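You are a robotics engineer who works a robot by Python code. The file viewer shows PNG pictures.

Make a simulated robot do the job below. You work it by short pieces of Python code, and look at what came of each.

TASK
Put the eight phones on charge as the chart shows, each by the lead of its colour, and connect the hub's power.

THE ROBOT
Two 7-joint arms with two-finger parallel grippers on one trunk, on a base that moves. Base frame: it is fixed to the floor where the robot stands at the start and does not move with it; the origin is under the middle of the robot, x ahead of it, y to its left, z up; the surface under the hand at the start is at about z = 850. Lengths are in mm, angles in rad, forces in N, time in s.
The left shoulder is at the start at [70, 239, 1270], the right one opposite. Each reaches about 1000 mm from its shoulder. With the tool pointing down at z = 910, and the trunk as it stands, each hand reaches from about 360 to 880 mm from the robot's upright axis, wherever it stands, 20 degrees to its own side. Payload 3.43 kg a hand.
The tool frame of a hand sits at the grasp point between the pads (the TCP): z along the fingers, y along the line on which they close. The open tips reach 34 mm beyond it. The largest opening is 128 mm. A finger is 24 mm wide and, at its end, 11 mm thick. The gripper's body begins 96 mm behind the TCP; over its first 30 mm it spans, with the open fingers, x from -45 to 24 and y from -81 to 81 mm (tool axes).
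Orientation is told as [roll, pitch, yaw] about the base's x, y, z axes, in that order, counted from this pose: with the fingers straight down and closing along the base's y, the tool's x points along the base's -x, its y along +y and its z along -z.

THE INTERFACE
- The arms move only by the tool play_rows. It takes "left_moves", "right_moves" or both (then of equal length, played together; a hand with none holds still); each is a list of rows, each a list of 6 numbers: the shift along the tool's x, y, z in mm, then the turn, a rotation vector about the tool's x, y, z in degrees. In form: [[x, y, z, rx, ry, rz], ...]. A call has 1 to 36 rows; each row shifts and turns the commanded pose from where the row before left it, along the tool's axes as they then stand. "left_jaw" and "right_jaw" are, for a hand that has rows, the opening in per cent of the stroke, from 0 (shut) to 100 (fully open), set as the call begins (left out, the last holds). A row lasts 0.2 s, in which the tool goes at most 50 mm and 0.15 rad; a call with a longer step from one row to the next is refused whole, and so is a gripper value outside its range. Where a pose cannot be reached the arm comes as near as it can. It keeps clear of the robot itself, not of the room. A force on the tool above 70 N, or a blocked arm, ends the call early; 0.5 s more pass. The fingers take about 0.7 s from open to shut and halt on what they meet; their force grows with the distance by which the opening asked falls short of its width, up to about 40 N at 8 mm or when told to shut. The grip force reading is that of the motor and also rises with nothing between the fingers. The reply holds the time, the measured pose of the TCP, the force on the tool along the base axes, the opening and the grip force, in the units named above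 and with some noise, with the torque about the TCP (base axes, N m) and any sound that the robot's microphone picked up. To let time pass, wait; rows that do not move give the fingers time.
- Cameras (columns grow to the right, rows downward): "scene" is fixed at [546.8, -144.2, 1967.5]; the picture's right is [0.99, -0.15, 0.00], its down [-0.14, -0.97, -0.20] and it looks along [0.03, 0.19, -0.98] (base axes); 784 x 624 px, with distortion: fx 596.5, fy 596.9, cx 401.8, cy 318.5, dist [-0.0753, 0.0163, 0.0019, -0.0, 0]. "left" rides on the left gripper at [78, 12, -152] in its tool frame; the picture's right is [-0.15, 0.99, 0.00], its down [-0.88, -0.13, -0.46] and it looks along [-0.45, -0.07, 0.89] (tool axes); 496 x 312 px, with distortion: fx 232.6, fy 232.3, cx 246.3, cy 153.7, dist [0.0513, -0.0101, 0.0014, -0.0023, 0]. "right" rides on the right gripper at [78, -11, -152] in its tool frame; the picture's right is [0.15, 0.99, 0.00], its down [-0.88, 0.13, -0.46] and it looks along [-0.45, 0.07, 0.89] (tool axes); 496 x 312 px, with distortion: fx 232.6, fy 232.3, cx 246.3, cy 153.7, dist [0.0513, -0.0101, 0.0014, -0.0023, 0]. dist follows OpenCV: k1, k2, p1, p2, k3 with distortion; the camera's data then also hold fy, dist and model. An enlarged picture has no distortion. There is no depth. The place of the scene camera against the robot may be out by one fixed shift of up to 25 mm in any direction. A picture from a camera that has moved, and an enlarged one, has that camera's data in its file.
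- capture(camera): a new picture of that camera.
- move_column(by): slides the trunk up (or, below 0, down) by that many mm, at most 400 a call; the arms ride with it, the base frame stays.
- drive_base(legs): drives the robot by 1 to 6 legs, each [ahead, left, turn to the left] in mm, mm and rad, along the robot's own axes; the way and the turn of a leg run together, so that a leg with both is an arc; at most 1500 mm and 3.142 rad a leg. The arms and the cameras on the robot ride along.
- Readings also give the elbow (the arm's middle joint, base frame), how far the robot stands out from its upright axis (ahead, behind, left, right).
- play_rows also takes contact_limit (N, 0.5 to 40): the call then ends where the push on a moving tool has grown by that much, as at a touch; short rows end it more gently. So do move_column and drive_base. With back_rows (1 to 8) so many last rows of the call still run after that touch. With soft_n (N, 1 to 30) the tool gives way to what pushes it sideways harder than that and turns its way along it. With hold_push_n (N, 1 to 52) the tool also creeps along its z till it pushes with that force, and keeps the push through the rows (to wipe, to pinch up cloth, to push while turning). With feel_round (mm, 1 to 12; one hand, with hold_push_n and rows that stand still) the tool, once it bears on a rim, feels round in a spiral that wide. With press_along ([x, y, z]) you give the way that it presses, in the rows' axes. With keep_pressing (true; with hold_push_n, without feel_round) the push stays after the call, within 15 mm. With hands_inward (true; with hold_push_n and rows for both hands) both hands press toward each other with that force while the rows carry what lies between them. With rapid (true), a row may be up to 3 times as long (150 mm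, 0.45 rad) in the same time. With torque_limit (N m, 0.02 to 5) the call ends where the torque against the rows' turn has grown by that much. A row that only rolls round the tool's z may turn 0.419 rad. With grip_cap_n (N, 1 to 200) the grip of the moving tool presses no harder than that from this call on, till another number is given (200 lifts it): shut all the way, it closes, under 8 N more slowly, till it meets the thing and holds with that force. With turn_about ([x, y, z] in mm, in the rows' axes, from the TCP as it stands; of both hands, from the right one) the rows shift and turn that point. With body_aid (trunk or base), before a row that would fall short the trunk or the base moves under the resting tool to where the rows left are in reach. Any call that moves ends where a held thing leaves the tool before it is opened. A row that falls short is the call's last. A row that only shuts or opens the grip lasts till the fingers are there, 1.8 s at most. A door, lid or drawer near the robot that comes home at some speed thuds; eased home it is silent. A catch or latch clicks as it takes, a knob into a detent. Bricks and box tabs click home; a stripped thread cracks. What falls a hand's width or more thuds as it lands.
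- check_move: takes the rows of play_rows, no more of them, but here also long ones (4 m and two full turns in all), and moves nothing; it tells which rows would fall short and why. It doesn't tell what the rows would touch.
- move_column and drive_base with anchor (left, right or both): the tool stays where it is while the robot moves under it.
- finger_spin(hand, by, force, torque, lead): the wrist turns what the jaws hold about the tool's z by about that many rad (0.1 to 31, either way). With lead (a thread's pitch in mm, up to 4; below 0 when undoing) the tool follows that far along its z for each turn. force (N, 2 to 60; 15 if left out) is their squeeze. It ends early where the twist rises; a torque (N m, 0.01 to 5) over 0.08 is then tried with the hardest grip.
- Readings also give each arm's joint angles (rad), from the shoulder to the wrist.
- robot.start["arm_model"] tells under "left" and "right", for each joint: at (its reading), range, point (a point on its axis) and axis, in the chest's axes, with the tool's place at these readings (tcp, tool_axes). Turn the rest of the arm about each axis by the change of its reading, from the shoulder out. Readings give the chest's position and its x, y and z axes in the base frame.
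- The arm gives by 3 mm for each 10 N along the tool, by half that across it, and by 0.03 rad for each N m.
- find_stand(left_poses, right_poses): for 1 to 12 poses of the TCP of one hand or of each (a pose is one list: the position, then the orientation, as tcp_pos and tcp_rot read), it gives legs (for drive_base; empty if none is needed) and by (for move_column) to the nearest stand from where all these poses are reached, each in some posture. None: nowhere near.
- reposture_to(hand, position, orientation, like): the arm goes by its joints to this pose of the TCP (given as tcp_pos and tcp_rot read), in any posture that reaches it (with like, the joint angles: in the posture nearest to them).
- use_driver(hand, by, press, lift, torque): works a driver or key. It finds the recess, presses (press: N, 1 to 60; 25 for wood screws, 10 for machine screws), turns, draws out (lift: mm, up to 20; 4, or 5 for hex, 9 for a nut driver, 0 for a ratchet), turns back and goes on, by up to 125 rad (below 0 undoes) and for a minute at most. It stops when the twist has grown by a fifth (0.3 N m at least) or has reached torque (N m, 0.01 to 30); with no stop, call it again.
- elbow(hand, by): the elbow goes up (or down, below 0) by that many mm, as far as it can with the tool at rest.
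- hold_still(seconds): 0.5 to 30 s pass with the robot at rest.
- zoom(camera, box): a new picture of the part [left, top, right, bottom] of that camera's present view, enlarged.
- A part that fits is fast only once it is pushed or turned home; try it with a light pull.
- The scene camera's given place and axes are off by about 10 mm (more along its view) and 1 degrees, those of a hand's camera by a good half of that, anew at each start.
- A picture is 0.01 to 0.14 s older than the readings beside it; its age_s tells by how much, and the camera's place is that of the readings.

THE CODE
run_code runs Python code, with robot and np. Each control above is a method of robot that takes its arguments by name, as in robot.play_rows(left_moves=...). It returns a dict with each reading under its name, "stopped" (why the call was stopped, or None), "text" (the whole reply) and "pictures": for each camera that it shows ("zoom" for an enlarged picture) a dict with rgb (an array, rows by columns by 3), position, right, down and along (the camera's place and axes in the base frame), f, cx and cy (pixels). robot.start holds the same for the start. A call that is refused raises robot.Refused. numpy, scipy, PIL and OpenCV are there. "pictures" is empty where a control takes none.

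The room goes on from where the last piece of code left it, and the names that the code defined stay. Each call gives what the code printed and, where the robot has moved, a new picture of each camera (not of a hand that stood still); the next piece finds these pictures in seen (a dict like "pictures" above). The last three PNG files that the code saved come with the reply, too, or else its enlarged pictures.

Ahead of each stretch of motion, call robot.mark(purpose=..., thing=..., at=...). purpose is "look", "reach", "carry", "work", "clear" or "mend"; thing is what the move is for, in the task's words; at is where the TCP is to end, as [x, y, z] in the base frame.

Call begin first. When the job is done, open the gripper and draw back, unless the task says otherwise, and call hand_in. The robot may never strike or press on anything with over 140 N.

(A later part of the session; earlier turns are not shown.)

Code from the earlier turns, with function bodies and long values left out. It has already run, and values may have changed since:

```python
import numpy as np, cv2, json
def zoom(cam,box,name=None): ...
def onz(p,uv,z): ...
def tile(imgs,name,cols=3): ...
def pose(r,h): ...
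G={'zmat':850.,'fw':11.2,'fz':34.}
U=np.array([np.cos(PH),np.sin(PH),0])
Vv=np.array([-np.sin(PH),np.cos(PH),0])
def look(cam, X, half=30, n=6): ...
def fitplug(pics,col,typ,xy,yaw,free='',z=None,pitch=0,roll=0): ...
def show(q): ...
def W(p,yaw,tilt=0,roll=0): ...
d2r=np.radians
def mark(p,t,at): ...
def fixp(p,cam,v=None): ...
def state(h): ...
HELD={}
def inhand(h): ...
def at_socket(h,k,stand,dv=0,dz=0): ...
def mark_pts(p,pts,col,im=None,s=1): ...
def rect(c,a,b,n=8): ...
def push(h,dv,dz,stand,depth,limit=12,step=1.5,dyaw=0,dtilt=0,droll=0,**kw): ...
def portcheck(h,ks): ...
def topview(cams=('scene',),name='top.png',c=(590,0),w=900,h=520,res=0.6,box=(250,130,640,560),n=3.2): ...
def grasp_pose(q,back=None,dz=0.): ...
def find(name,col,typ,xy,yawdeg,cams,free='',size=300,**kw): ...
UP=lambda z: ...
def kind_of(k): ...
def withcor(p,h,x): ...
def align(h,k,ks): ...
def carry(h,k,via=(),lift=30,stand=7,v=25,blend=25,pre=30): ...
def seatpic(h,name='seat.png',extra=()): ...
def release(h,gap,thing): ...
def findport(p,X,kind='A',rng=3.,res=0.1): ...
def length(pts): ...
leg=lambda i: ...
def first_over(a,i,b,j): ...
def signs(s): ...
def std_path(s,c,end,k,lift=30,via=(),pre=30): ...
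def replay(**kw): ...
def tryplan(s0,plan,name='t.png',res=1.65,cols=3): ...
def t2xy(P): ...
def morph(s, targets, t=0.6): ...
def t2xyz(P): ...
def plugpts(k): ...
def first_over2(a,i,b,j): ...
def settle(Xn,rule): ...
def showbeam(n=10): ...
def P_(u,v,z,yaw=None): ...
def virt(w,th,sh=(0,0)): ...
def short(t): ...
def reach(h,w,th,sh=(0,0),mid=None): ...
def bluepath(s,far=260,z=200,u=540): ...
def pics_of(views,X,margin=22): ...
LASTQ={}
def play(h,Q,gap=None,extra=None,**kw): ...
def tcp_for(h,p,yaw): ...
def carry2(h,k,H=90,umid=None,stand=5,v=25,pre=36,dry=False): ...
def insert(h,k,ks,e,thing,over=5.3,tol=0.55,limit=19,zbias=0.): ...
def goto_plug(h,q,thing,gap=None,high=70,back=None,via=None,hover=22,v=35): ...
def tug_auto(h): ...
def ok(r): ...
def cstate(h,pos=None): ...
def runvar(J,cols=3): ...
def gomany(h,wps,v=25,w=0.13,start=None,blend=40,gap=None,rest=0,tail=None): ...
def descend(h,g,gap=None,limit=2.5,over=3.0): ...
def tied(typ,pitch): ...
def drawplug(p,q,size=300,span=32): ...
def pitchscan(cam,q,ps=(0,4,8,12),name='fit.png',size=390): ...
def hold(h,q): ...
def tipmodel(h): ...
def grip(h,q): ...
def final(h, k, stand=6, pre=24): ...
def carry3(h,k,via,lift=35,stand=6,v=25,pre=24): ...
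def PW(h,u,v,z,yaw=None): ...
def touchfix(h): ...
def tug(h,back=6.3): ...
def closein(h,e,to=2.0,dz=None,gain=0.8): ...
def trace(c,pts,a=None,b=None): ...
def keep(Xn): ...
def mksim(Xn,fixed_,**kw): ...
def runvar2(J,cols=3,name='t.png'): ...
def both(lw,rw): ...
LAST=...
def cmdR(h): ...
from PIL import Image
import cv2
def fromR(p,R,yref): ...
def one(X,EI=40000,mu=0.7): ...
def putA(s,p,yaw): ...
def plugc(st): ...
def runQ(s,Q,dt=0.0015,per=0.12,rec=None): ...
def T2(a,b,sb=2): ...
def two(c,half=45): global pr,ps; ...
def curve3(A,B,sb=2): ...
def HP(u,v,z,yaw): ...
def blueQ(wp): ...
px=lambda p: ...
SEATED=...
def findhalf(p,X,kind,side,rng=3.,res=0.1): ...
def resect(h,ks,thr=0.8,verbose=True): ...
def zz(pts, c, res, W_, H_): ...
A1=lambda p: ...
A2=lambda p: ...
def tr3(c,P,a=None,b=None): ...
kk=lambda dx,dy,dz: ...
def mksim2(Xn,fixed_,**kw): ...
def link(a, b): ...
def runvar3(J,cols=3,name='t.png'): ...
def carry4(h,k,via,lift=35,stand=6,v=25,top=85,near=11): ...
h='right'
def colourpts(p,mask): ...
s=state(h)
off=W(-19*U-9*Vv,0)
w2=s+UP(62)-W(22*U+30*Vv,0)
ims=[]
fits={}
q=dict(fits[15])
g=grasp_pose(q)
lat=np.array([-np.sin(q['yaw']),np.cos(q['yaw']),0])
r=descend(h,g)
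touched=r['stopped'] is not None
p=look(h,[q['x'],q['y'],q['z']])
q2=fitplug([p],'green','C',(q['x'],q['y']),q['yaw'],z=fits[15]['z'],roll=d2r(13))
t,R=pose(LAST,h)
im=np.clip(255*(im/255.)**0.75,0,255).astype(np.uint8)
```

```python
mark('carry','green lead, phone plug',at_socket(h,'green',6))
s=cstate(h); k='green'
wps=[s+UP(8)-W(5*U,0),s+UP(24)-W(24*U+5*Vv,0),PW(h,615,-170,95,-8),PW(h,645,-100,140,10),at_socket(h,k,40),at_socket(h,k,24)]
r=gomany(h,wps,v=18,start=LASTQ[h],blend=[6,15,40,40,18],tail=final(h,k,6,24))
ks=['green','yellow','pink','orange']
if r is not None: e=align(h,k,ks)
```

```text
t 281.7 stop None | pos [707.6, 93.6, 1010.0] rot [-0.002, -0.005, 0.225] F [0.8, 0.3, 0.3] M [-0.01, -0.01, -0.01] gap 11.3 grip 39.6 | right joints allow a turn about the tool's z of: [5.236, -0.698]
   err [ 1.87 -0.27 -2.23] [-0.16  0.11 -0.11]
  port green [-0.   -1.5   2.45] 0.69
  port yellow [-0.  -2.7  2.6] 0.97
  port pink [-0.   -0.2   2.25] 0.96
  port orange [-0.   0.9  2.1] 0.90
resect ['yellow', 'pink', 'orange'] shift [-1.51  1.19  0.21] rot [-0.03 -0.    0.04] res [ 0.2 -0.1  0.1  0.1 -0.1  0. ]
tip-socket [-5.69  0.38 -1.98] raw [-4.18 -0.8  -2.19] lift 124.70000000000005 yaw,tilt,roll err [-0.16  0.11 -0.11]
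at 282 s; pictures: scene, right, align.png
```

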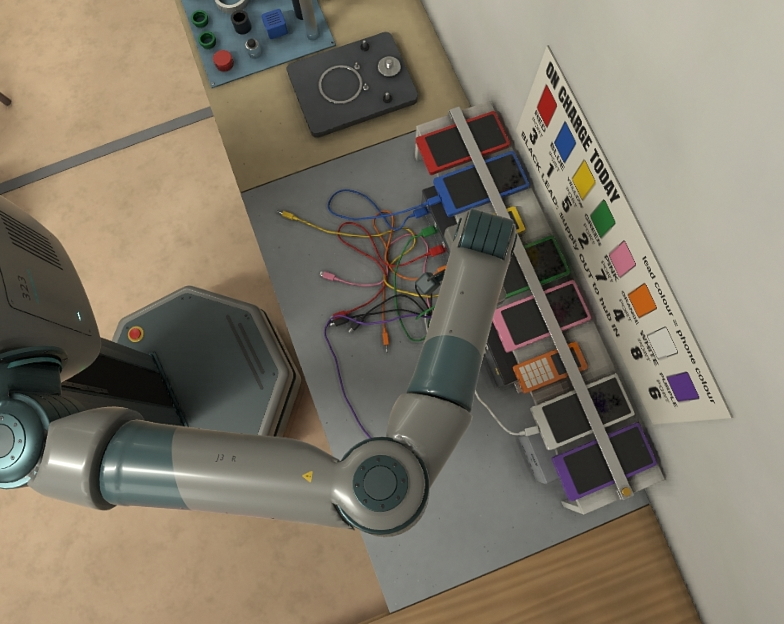

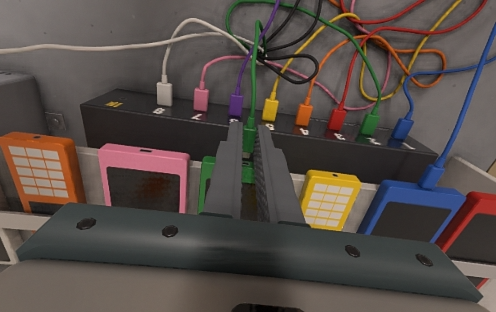

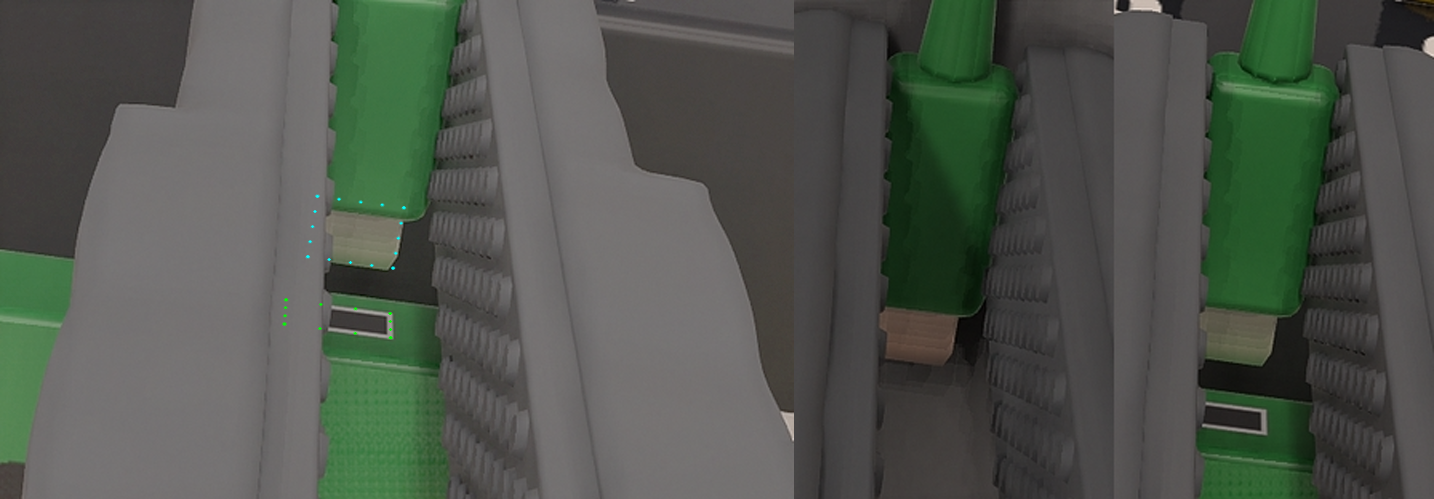

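```python
r=insert(h,'green',ks,e,'green lead into the green phone',over=5)
if ok(r): tug_auto(h)
```

```text
t 282.7 stop None | pos [710.4, 94.0, 1011.6] rot [-0.002, -0.007, 0.225] F [-0.6, 0.6, -0.2] M [0.01, -0.01, 0.02] gap 11.3 grip 40.1 | right joints allow a turn about the tool's z of: [5.236, -0.698]
   err [-0.57 -0.07  0.02] [0.   0.11 0.  ]
  port green [ 0.   -1.3   2.25] 0.67
  port yellow [ 0.  -2.3  2.4] 0.97
  port pink [ 0.   -0.3   2.15] 0.96
  port orange [0.  0.6 2. ] 0.90
resect ['yellow', 'pink', 'orange'] shift [-1.18  1.1  -0.12] rot [-0.03  0.    0.03] res [ 0.  -0.1  0.2 -0.1 -0.1  0.1]
tip-socket [-2.48  0.05 -0.67] raw [-1.3  -1.05 -0.55] lift 126.30000000000007 yaw,tilt,roll err [-0.16  0.23 -0.11]
t 285.4 stop None | pos [717.8, 97.8, 1012.1] rot [-0.003, 0.013, 0.227] F [-14.1, -4.6, -1.5] M [-0.1, 0.39, -0.02] gap 11.3 grip 40.1 | right joints allow a turn about the tool's z of: [5.411, -0.698] / heard: snap
   err [-6.33  0.67 -0.17] [ 0.11 -1.15 -0.06]
   moved [8.07 2.03 0.5 ] F [-14.77  -1.3   -1.5 ]
t 286.7 stop None | pos [717.6, 96.9, 1011.8] rot [-0.002, -0.007, 0.225] F [4.0, -0.1, -3.2] M [0.0, -0.09, 0.02] gap 11.3 grip 40.1 | right joints allow a turn about the tool's z of: [5.236, -0.698] / right_mean force: [3.17, 0.27, -3.12]
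   err [ 7.59  0.91 -0.3 ] [-0.11  1.15  0.06]
   moved [-0.4  -0.83 -0.3 ] pull [ 3.15 -0.45 -3.12]
at 287 s; pictures: scene, right, align.png, seat.png
```

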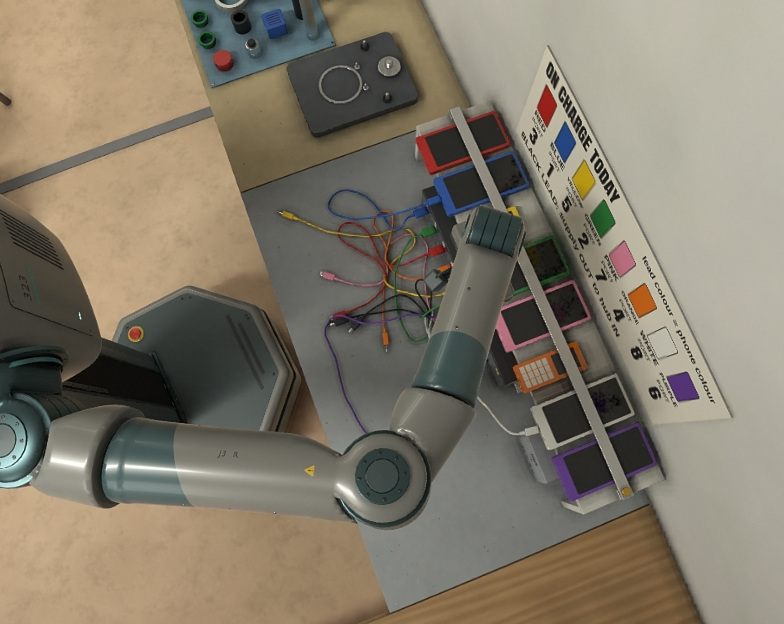

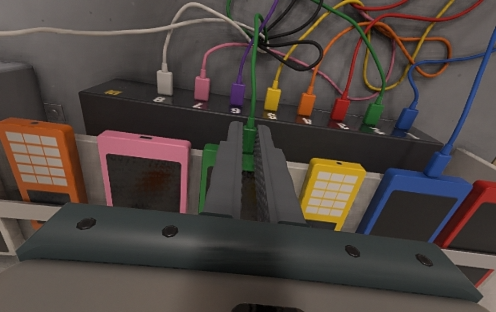

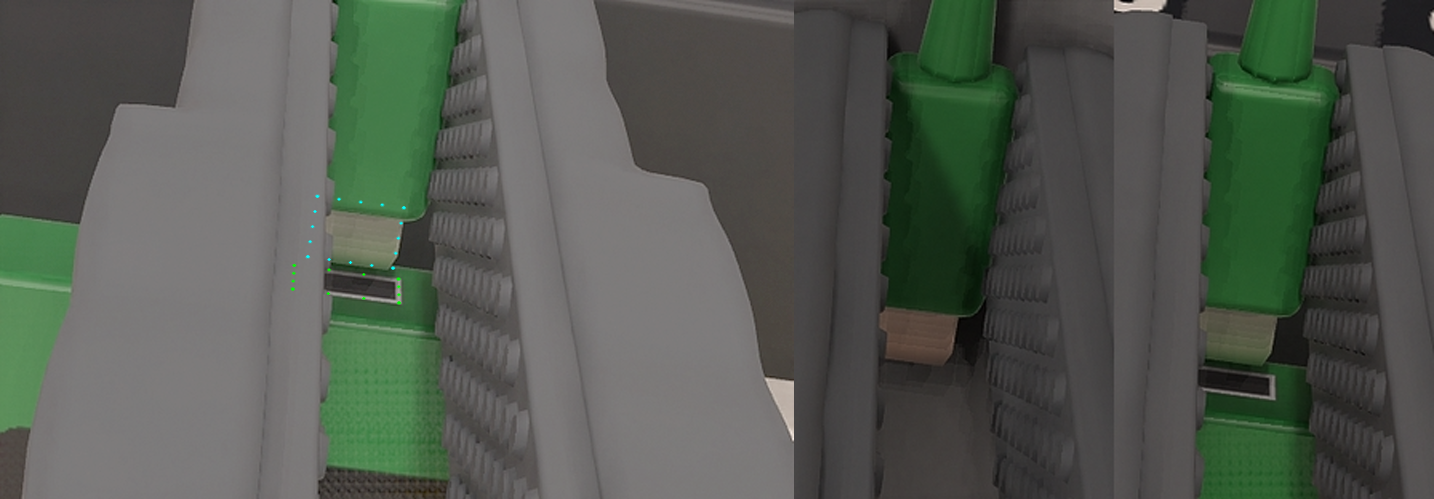

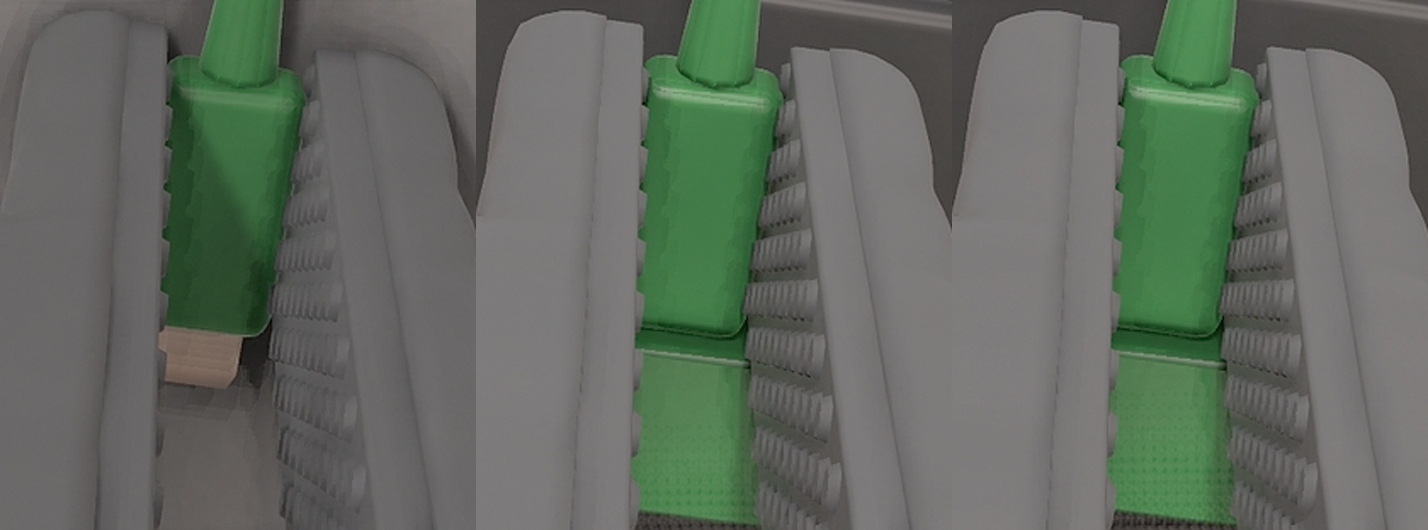

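```python
SEATED['green']=('green','C')
topview()
topview(name='z1.png',c=(520,80),w=210,h=210,res=0.2,box=(315,280,420,375),n=6)
p=fixp(zoom('right',[150,0,380,145]),'right'); Image.fromarray(cv2.resize(np.clip(255*(p['rgb']/255.)**0.75,0,255).astype(np.uint8),None,fx=2.4,fy=2.4,interpolation=cv2.INTER_CUBIC)).save('z2.png')
```

```text
at 287 s; pictures: top.png, z1.png, z2.png
```

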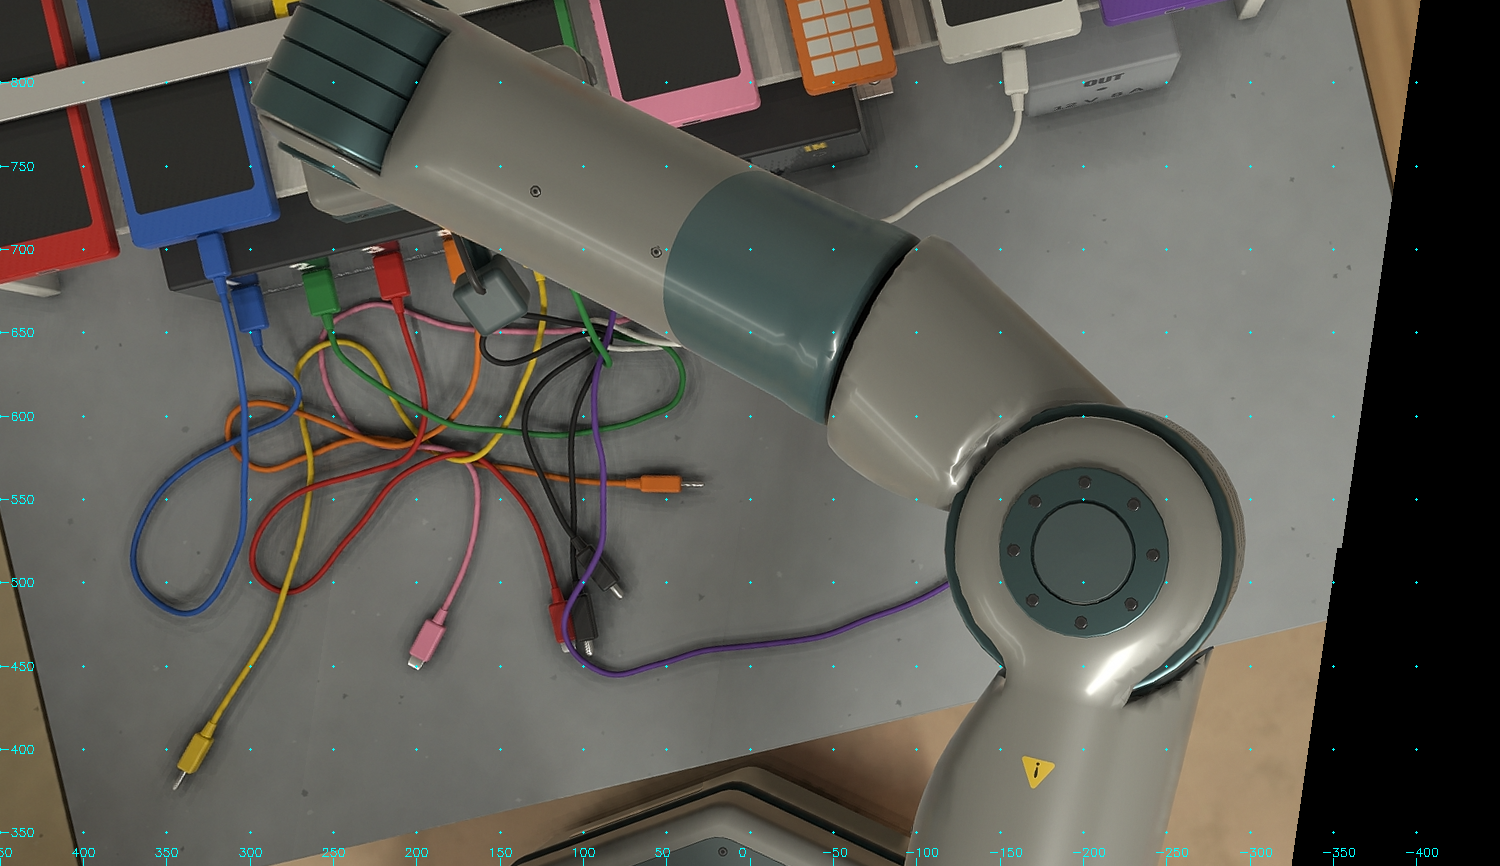

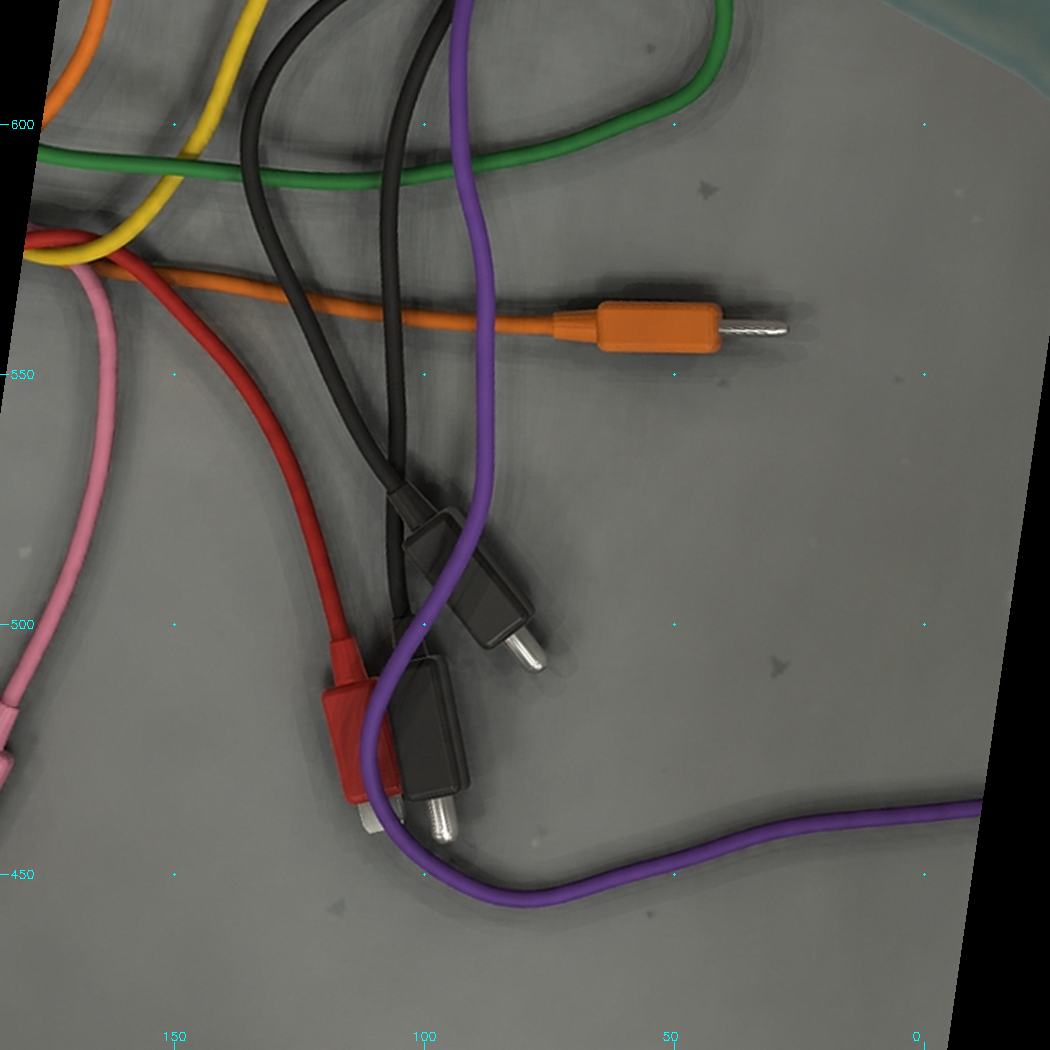

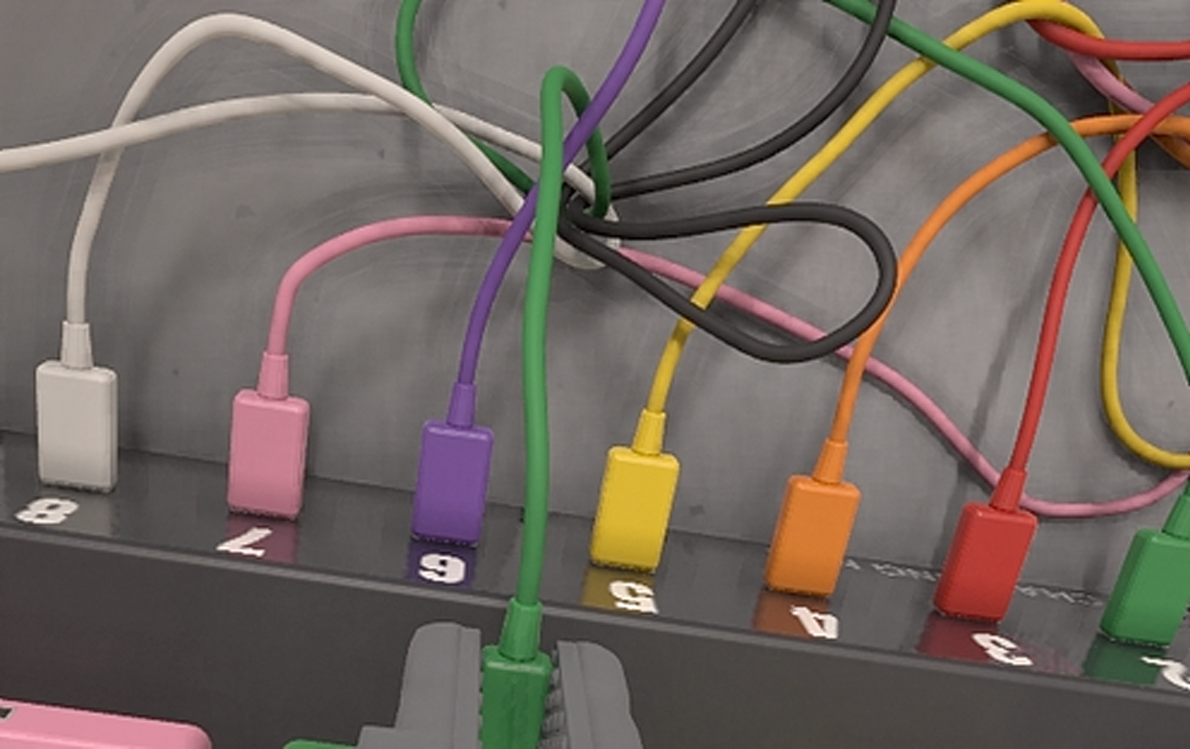

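```python
pc=fixp(robot.capture(camera='scene')['pictures']['scene'],'scene')
a=onz(pc,(372.5,440),G['zmat']+3.4); b=onz(pc,(385,452),G['zmat']+3.4); print(a,b)
c=(np.array(a)+np.array(b))/2; dd=np.array(b)-np.array(a); yw=np.arctan2(dd[1],dd[0]); print(c,np.degrees(yw))
q=dict(x=c[0],y=c[1],yaw=yw,typ='C',col='purple')
release(h,22,'green lead')
g=grasp_pose(q); mark('reach','purple lead, phone plug',g); s=state(h)
w2=s+UP(40)-W(45*U+25*Vv,0); w2[3]+=(g[3]-s[3])*0.15
r=gomany(h,[s+UP(28)-W(3*U,0),w2,g+UP(80),g+UP(24)],v=32,w=0.14,blend=[12,30,35],gap=24)
if r is not None:
    q=find('purpleS','purple','C',(q['x'],q['y']),np.degrees(q['yaw']),['right'],size=400)
    out,ims=pitchscan('right',q,ps=(0,4,8),name='fit.png'); topview()
```

```text
[ 509.31 -132.91  852.02] [ 529.37 -157.93  852.02]
[ 519.34 -145.42  852.02] -51.26710049223374
t 288.7 stop None | pos [717.1, 97.4, 1013.2] rot [-0.003, -0.009, 0.225] F [-0.6, 0.4, 0.0] M [-0.02, 0.0, 0.01] gap 22.2 grip 0.0 | right joints allow a turn about the tool's z of: [5.236, -0.698]
t 292.6 stop None | pos [518.6, -143.4, 906.8] rot [0.001, -0.001, -0.896] F [-0.3, -0.7, 0.9] M [0.0, 0.03, -0.04] gap 24.0 grip 0.1 | right joints allow a turn about the tool's z of: [4.014, -1.92]
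   err [ 1.23 -0.44 -1.7 ] [-0.07  0.06  0.06]
purpleS x 520.88 y -147.49 z 852.02 yaw -51.68 pitch 0.00 roll 0.00 L 23.70 W 12.30 T 6.80 score 0.46
0 x 520.88 y -147.49 z 852.02 yaw -51.78 pitch 0.00 roll 0.00 L 23.70 W 12.30 T 6.80 score 0.46
4 x 520.73 y -147.39 z 852.76 yaw -51.48 pitch 4.00 roll 0.00 L 23.70 W 12.30 T 6.80 score 0.47
8 x 520.62 y -147.32 z 853.47 yaw -51.24 pitch 8.00 roll 0.00 L 23.70 W 12.30 T 6.80 score 0.46
at 293 s; pictures: scene, right, fit.png, top.png
```

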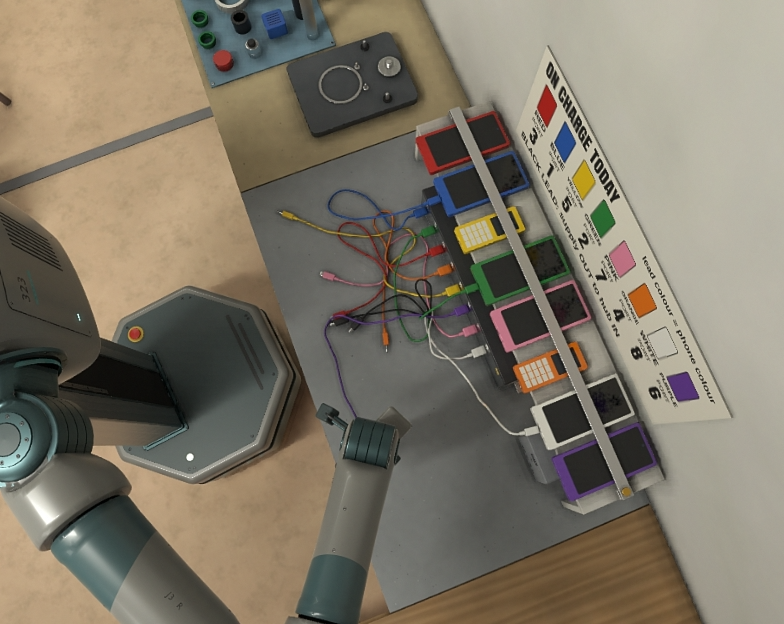

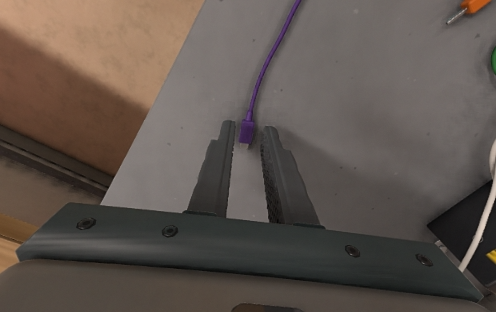

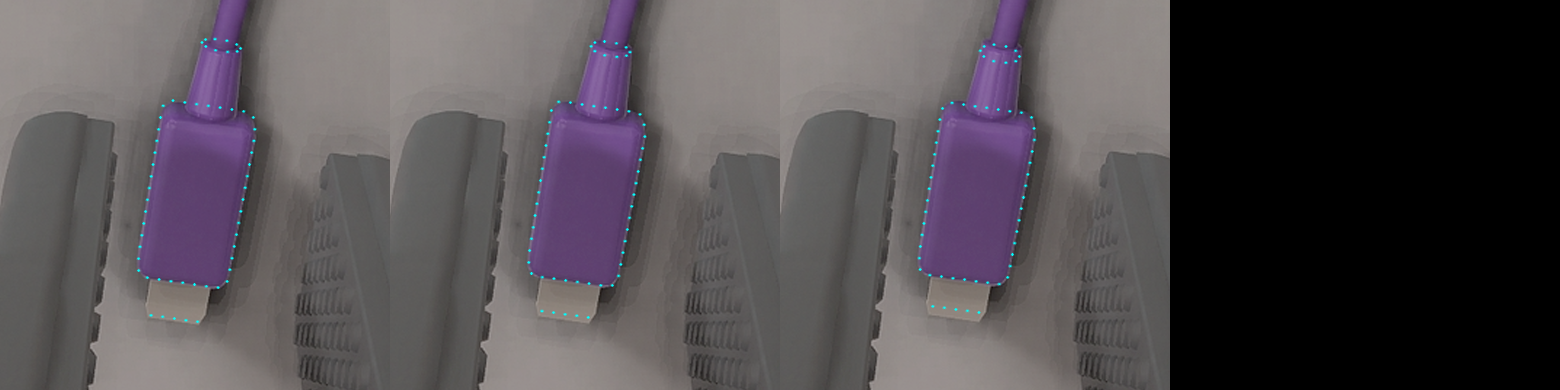

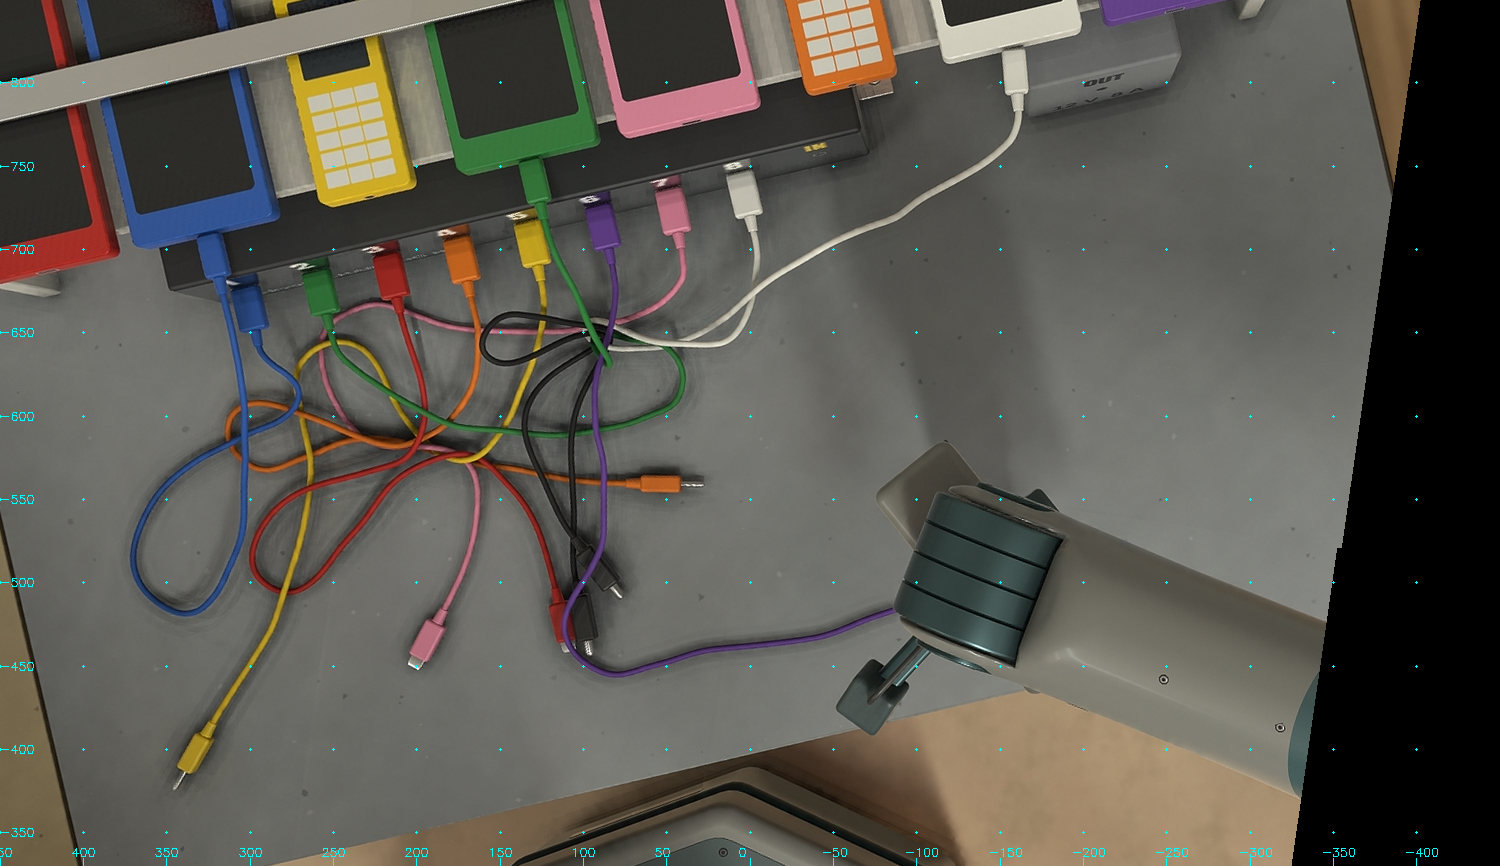

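```python
q=out[0]; g=grasp_pose(q)
r=descend(h,g,gap=21,over=2.0); touched=r['stopped'] is not None
grip(h,q)
if LAST['right_finger_gap']>10.3 and LAST['right_finger_gap']<12:
    s=cstate(h); e_=PW(h,575,-450,3.4,-60); e_[2]=HELD[h]['z0']+1.0
    mark('carry','purple lead, off the black plugs',e_)
    m=s*0.55+e_*0.45+UP(100)
    r=gomany(h,[s+UP(35),m,e_+UP(50),e_+UP(12)],v=22,start=LASTQ[h],blend=[20,60,25],tail=np.array([e_+UP(z) for z in (7,3.5,1.2,0)]))
    topview()
```

```text
t 294.8 stop None | pos [518.2, -145.3, 883.1] rot [0.001, 0.002, -0.901] F [-0.4, 0.3, 0.7] M [0.01, -0.01, 0.02] gap 21.5 grip 0.1 | right joints allow a turn about the tool's z of: [4.014, -1.92]
   err [-0.73 -0.29  0.55] [ 0.16 -0.11  0.06]
before grip x 520.19 y -148.43 z 852.02 yaw -51.41 pitch 0.00 roll 0.00 L 23.70 W 12.30 T 6.80 score 0.42 in tool [-3.75 -0.41 31.07]
t 295.4 stop None | pos [518.5, -145.6, 883.1] rot [-0.002, 0.0, -0.904] F [0.3, -0.5, 2.2] M [0.0, 0.02, -0.02] gap 11.2 grip 39.2 | right joints allow a turn about the tool's z of: [4.014, -1.92] / right_mean force: [-0.8, -0.39, 1.47]
t 299.7 stop None | pos [658.0, -306.1, 885.7] rot [0.0, 0.003, -1.048] F [-1.0, -0.8, 0.1] M [0.01, 0.0, 0.03] gap 11.2 grip 39.7 | right joints allow a turn about the tool's z of: [4.538, -1.396]
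   err [-2.   -0.79  1.6 ] [-0.05 -0.06  0.  ]
at 300 s; pictures: scene, right, fit.png, top.png
```

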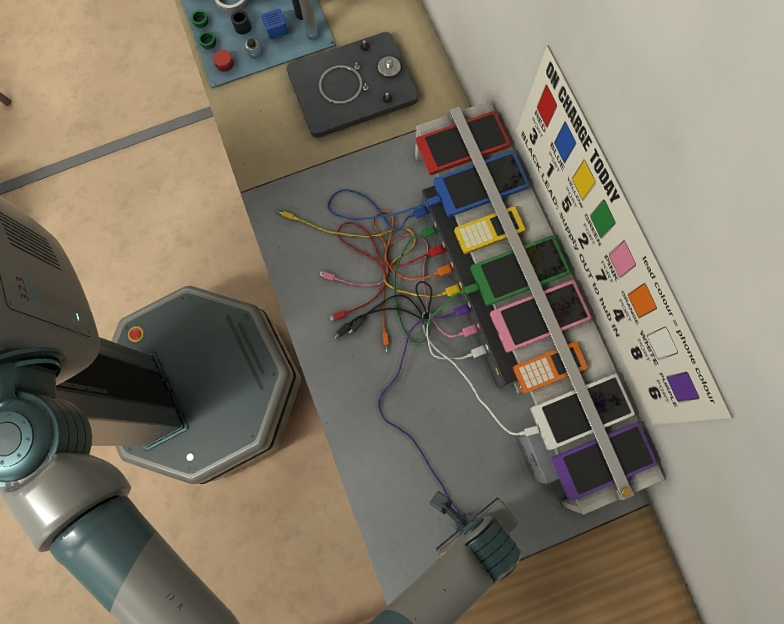

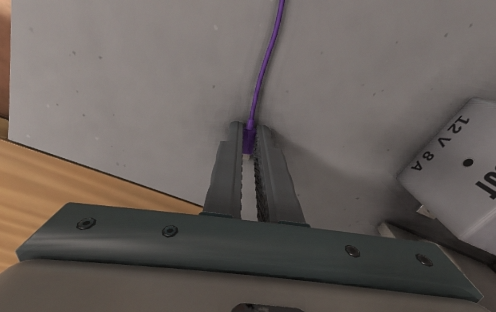

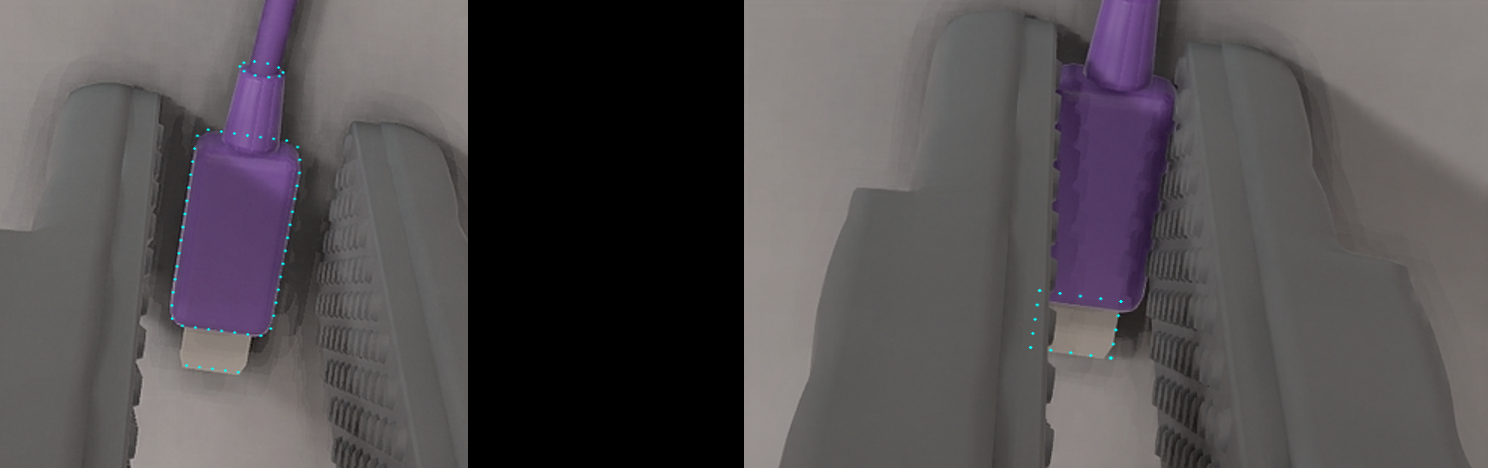

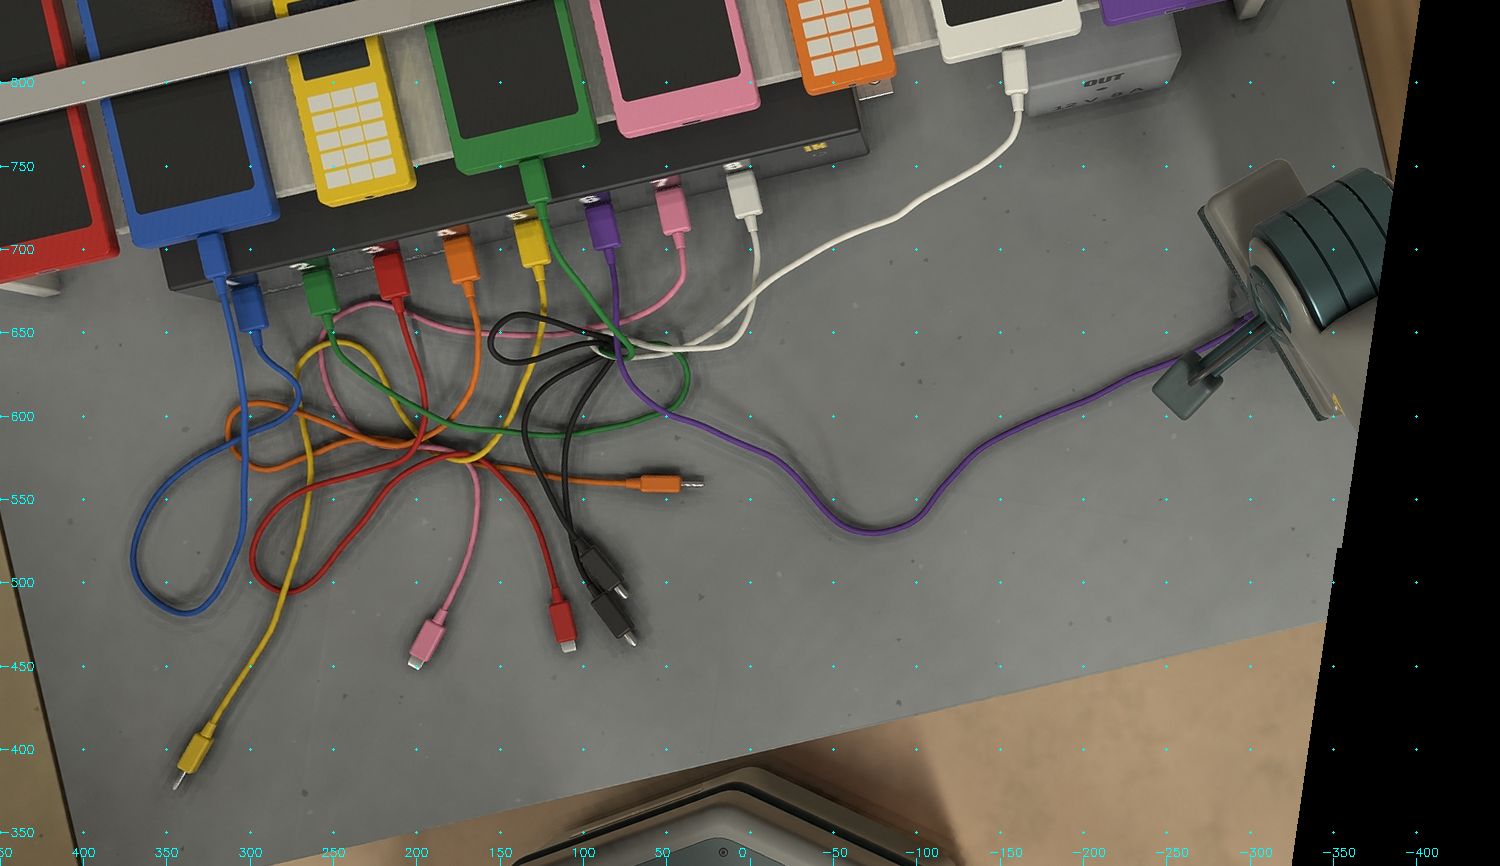

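```python
def bright(name,g=0.6):
    im=np.array(Image.open(name)); Image.fromarray(np.clip(255*(im/255.)**g,0,255).astype(np.uint8)).save(name)
topview(name='z1.png',c=(510,90),w=110,h=120,res=0.12,box=(322,300,380,350),n=6); bright('z1.png')
topview(name='z2.png',c=(640,85),w=170,h=120,res=0.13,box=(395,270,465,355),n=6); bright('z2.png',0.7)
q1=find('black1','black','K',(510,89),-140,['scene'],size=500)
q2=fitplug([look('scene',[481,84,G['zmat']+5])],'black','K',(481,84),d2r(-143)); print(show(q2))
```

```text
black1 x 514.26 y 88.89 z 854.37 yaw -143.37 pitch 0.00 roll 0.00 L 28.00 W 11.50 T 11.50 score 0.09
x 481.44 y 81.89 z 854.37 yaw -143.02 pitch 0.00 roll 0.00 L 28.00 W 11.50 T 11.50 score 0.28
at 300 s; pictures: z1.png, z2.png, fit.png
```

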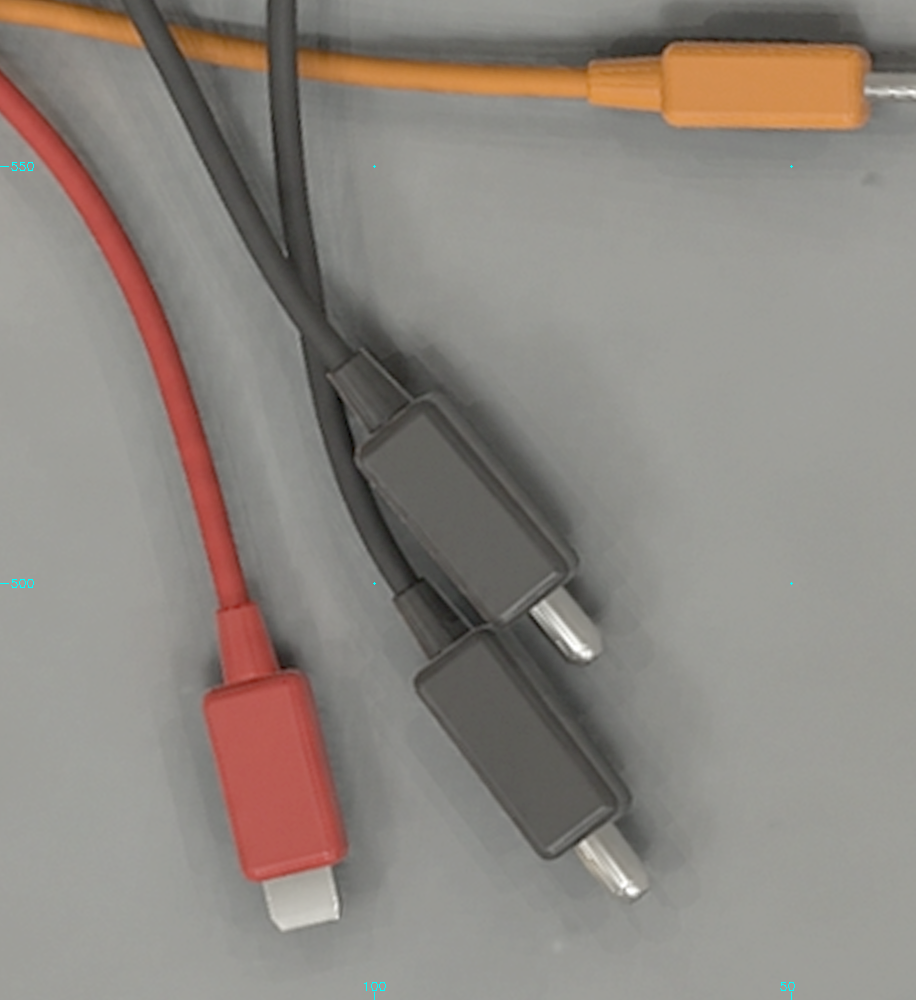

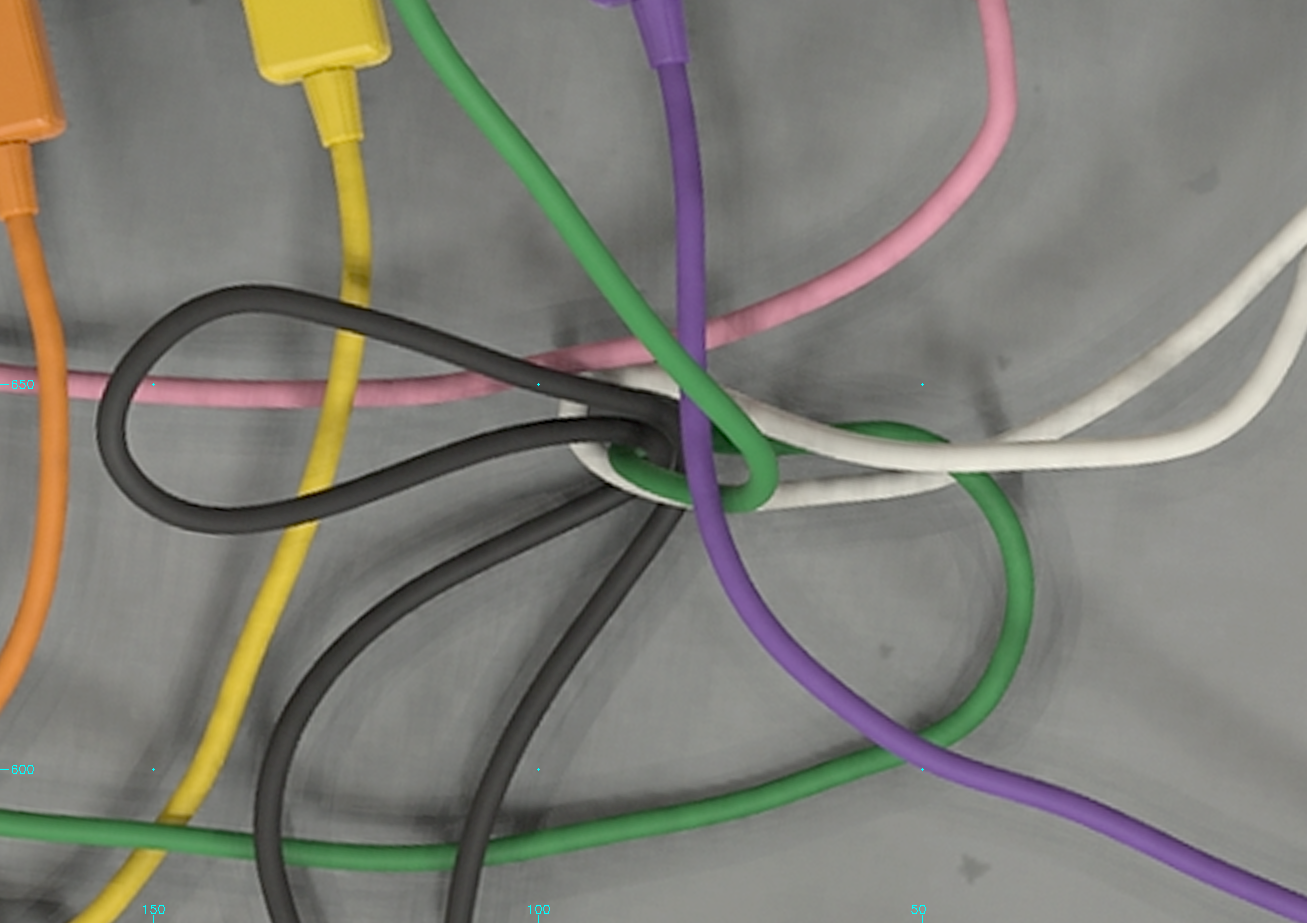

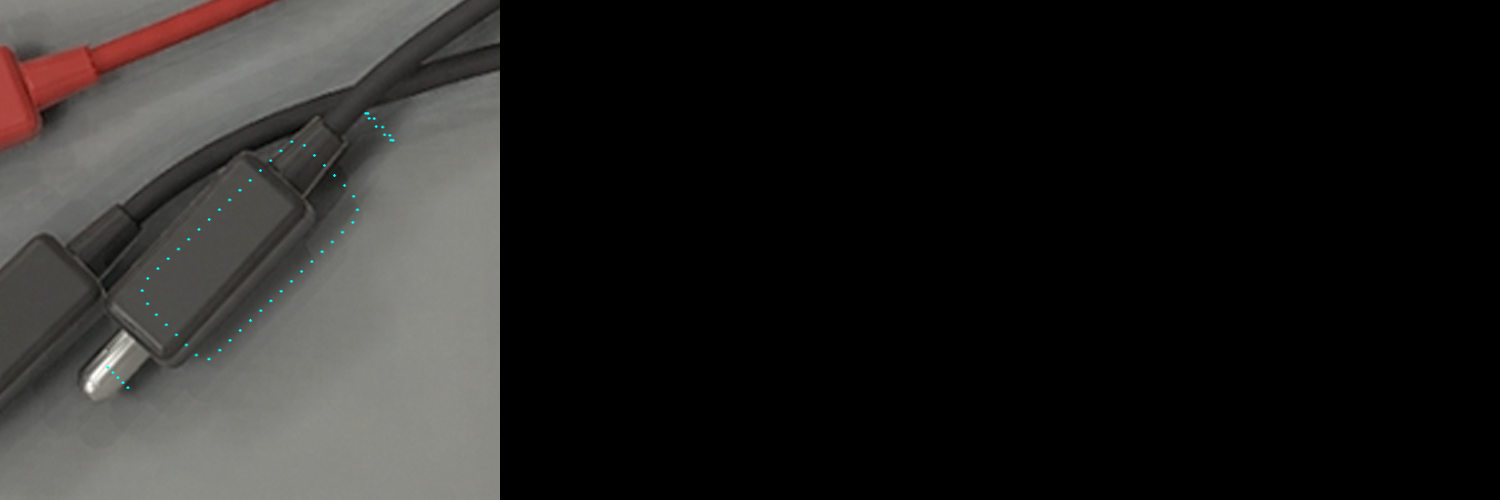

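```python
q=dict(x=509.0,y=87.7,z=G['zmat']+5.75,yaw=d2r(-141),pitch=0,roll=0,typ='K',col='black',L=28,W=11.5,T=11.5,score=0)
mark('clear','purple lead',state(h)+UP(30))
play(h,[[0]*6],gap=21)
g=grasp_pose(q,back=9.5); mark('reach','black lead, first plug',g); s=state(h)
w2=s*0.8+g*0.2+UP(75)
r=gomany(h,[s+UP(35),w2,g+UP(85),g+UP(28)],v=35,w=0.14,blend=[18,50,35],gap=21)
if r is not None:
    p=look(h,[q['x'],q['y'],q['z']],half=30); im=drawplug(p,q,800,36); Image.fromarray(im).save('fit.png'); bright('fit.png',0.7)
```

```text
t 300.3 stop None | pos [657.9, -305.8, 885.7] rot [0.0, 0.003, -1.048] F [0.7, -0.2, -0.1] M [-0.02, 0.01, 0.01] gap 21.1 grip 0.0 | right joints allow a turn about the tool's z of: [4.538, -1.396] / right_mean force: [-0.18, -0.39, -0.34]
t 304.8 stop None | pos [517.8, 95.5, 913.5] rot [0.0, 0.002, -2.462] F [0.1, -0.1, 0.3] M [0.01, -0.02, 0.0] gap 21.1 grip 0.1 | right joints allow a turn about the tool's z of: [1.92, -4.014]
   err [1.42 1.82 1.  ] [-0.06 -0.11  0.  ]
at 305 s; pictures: scene, right, fit.png
```

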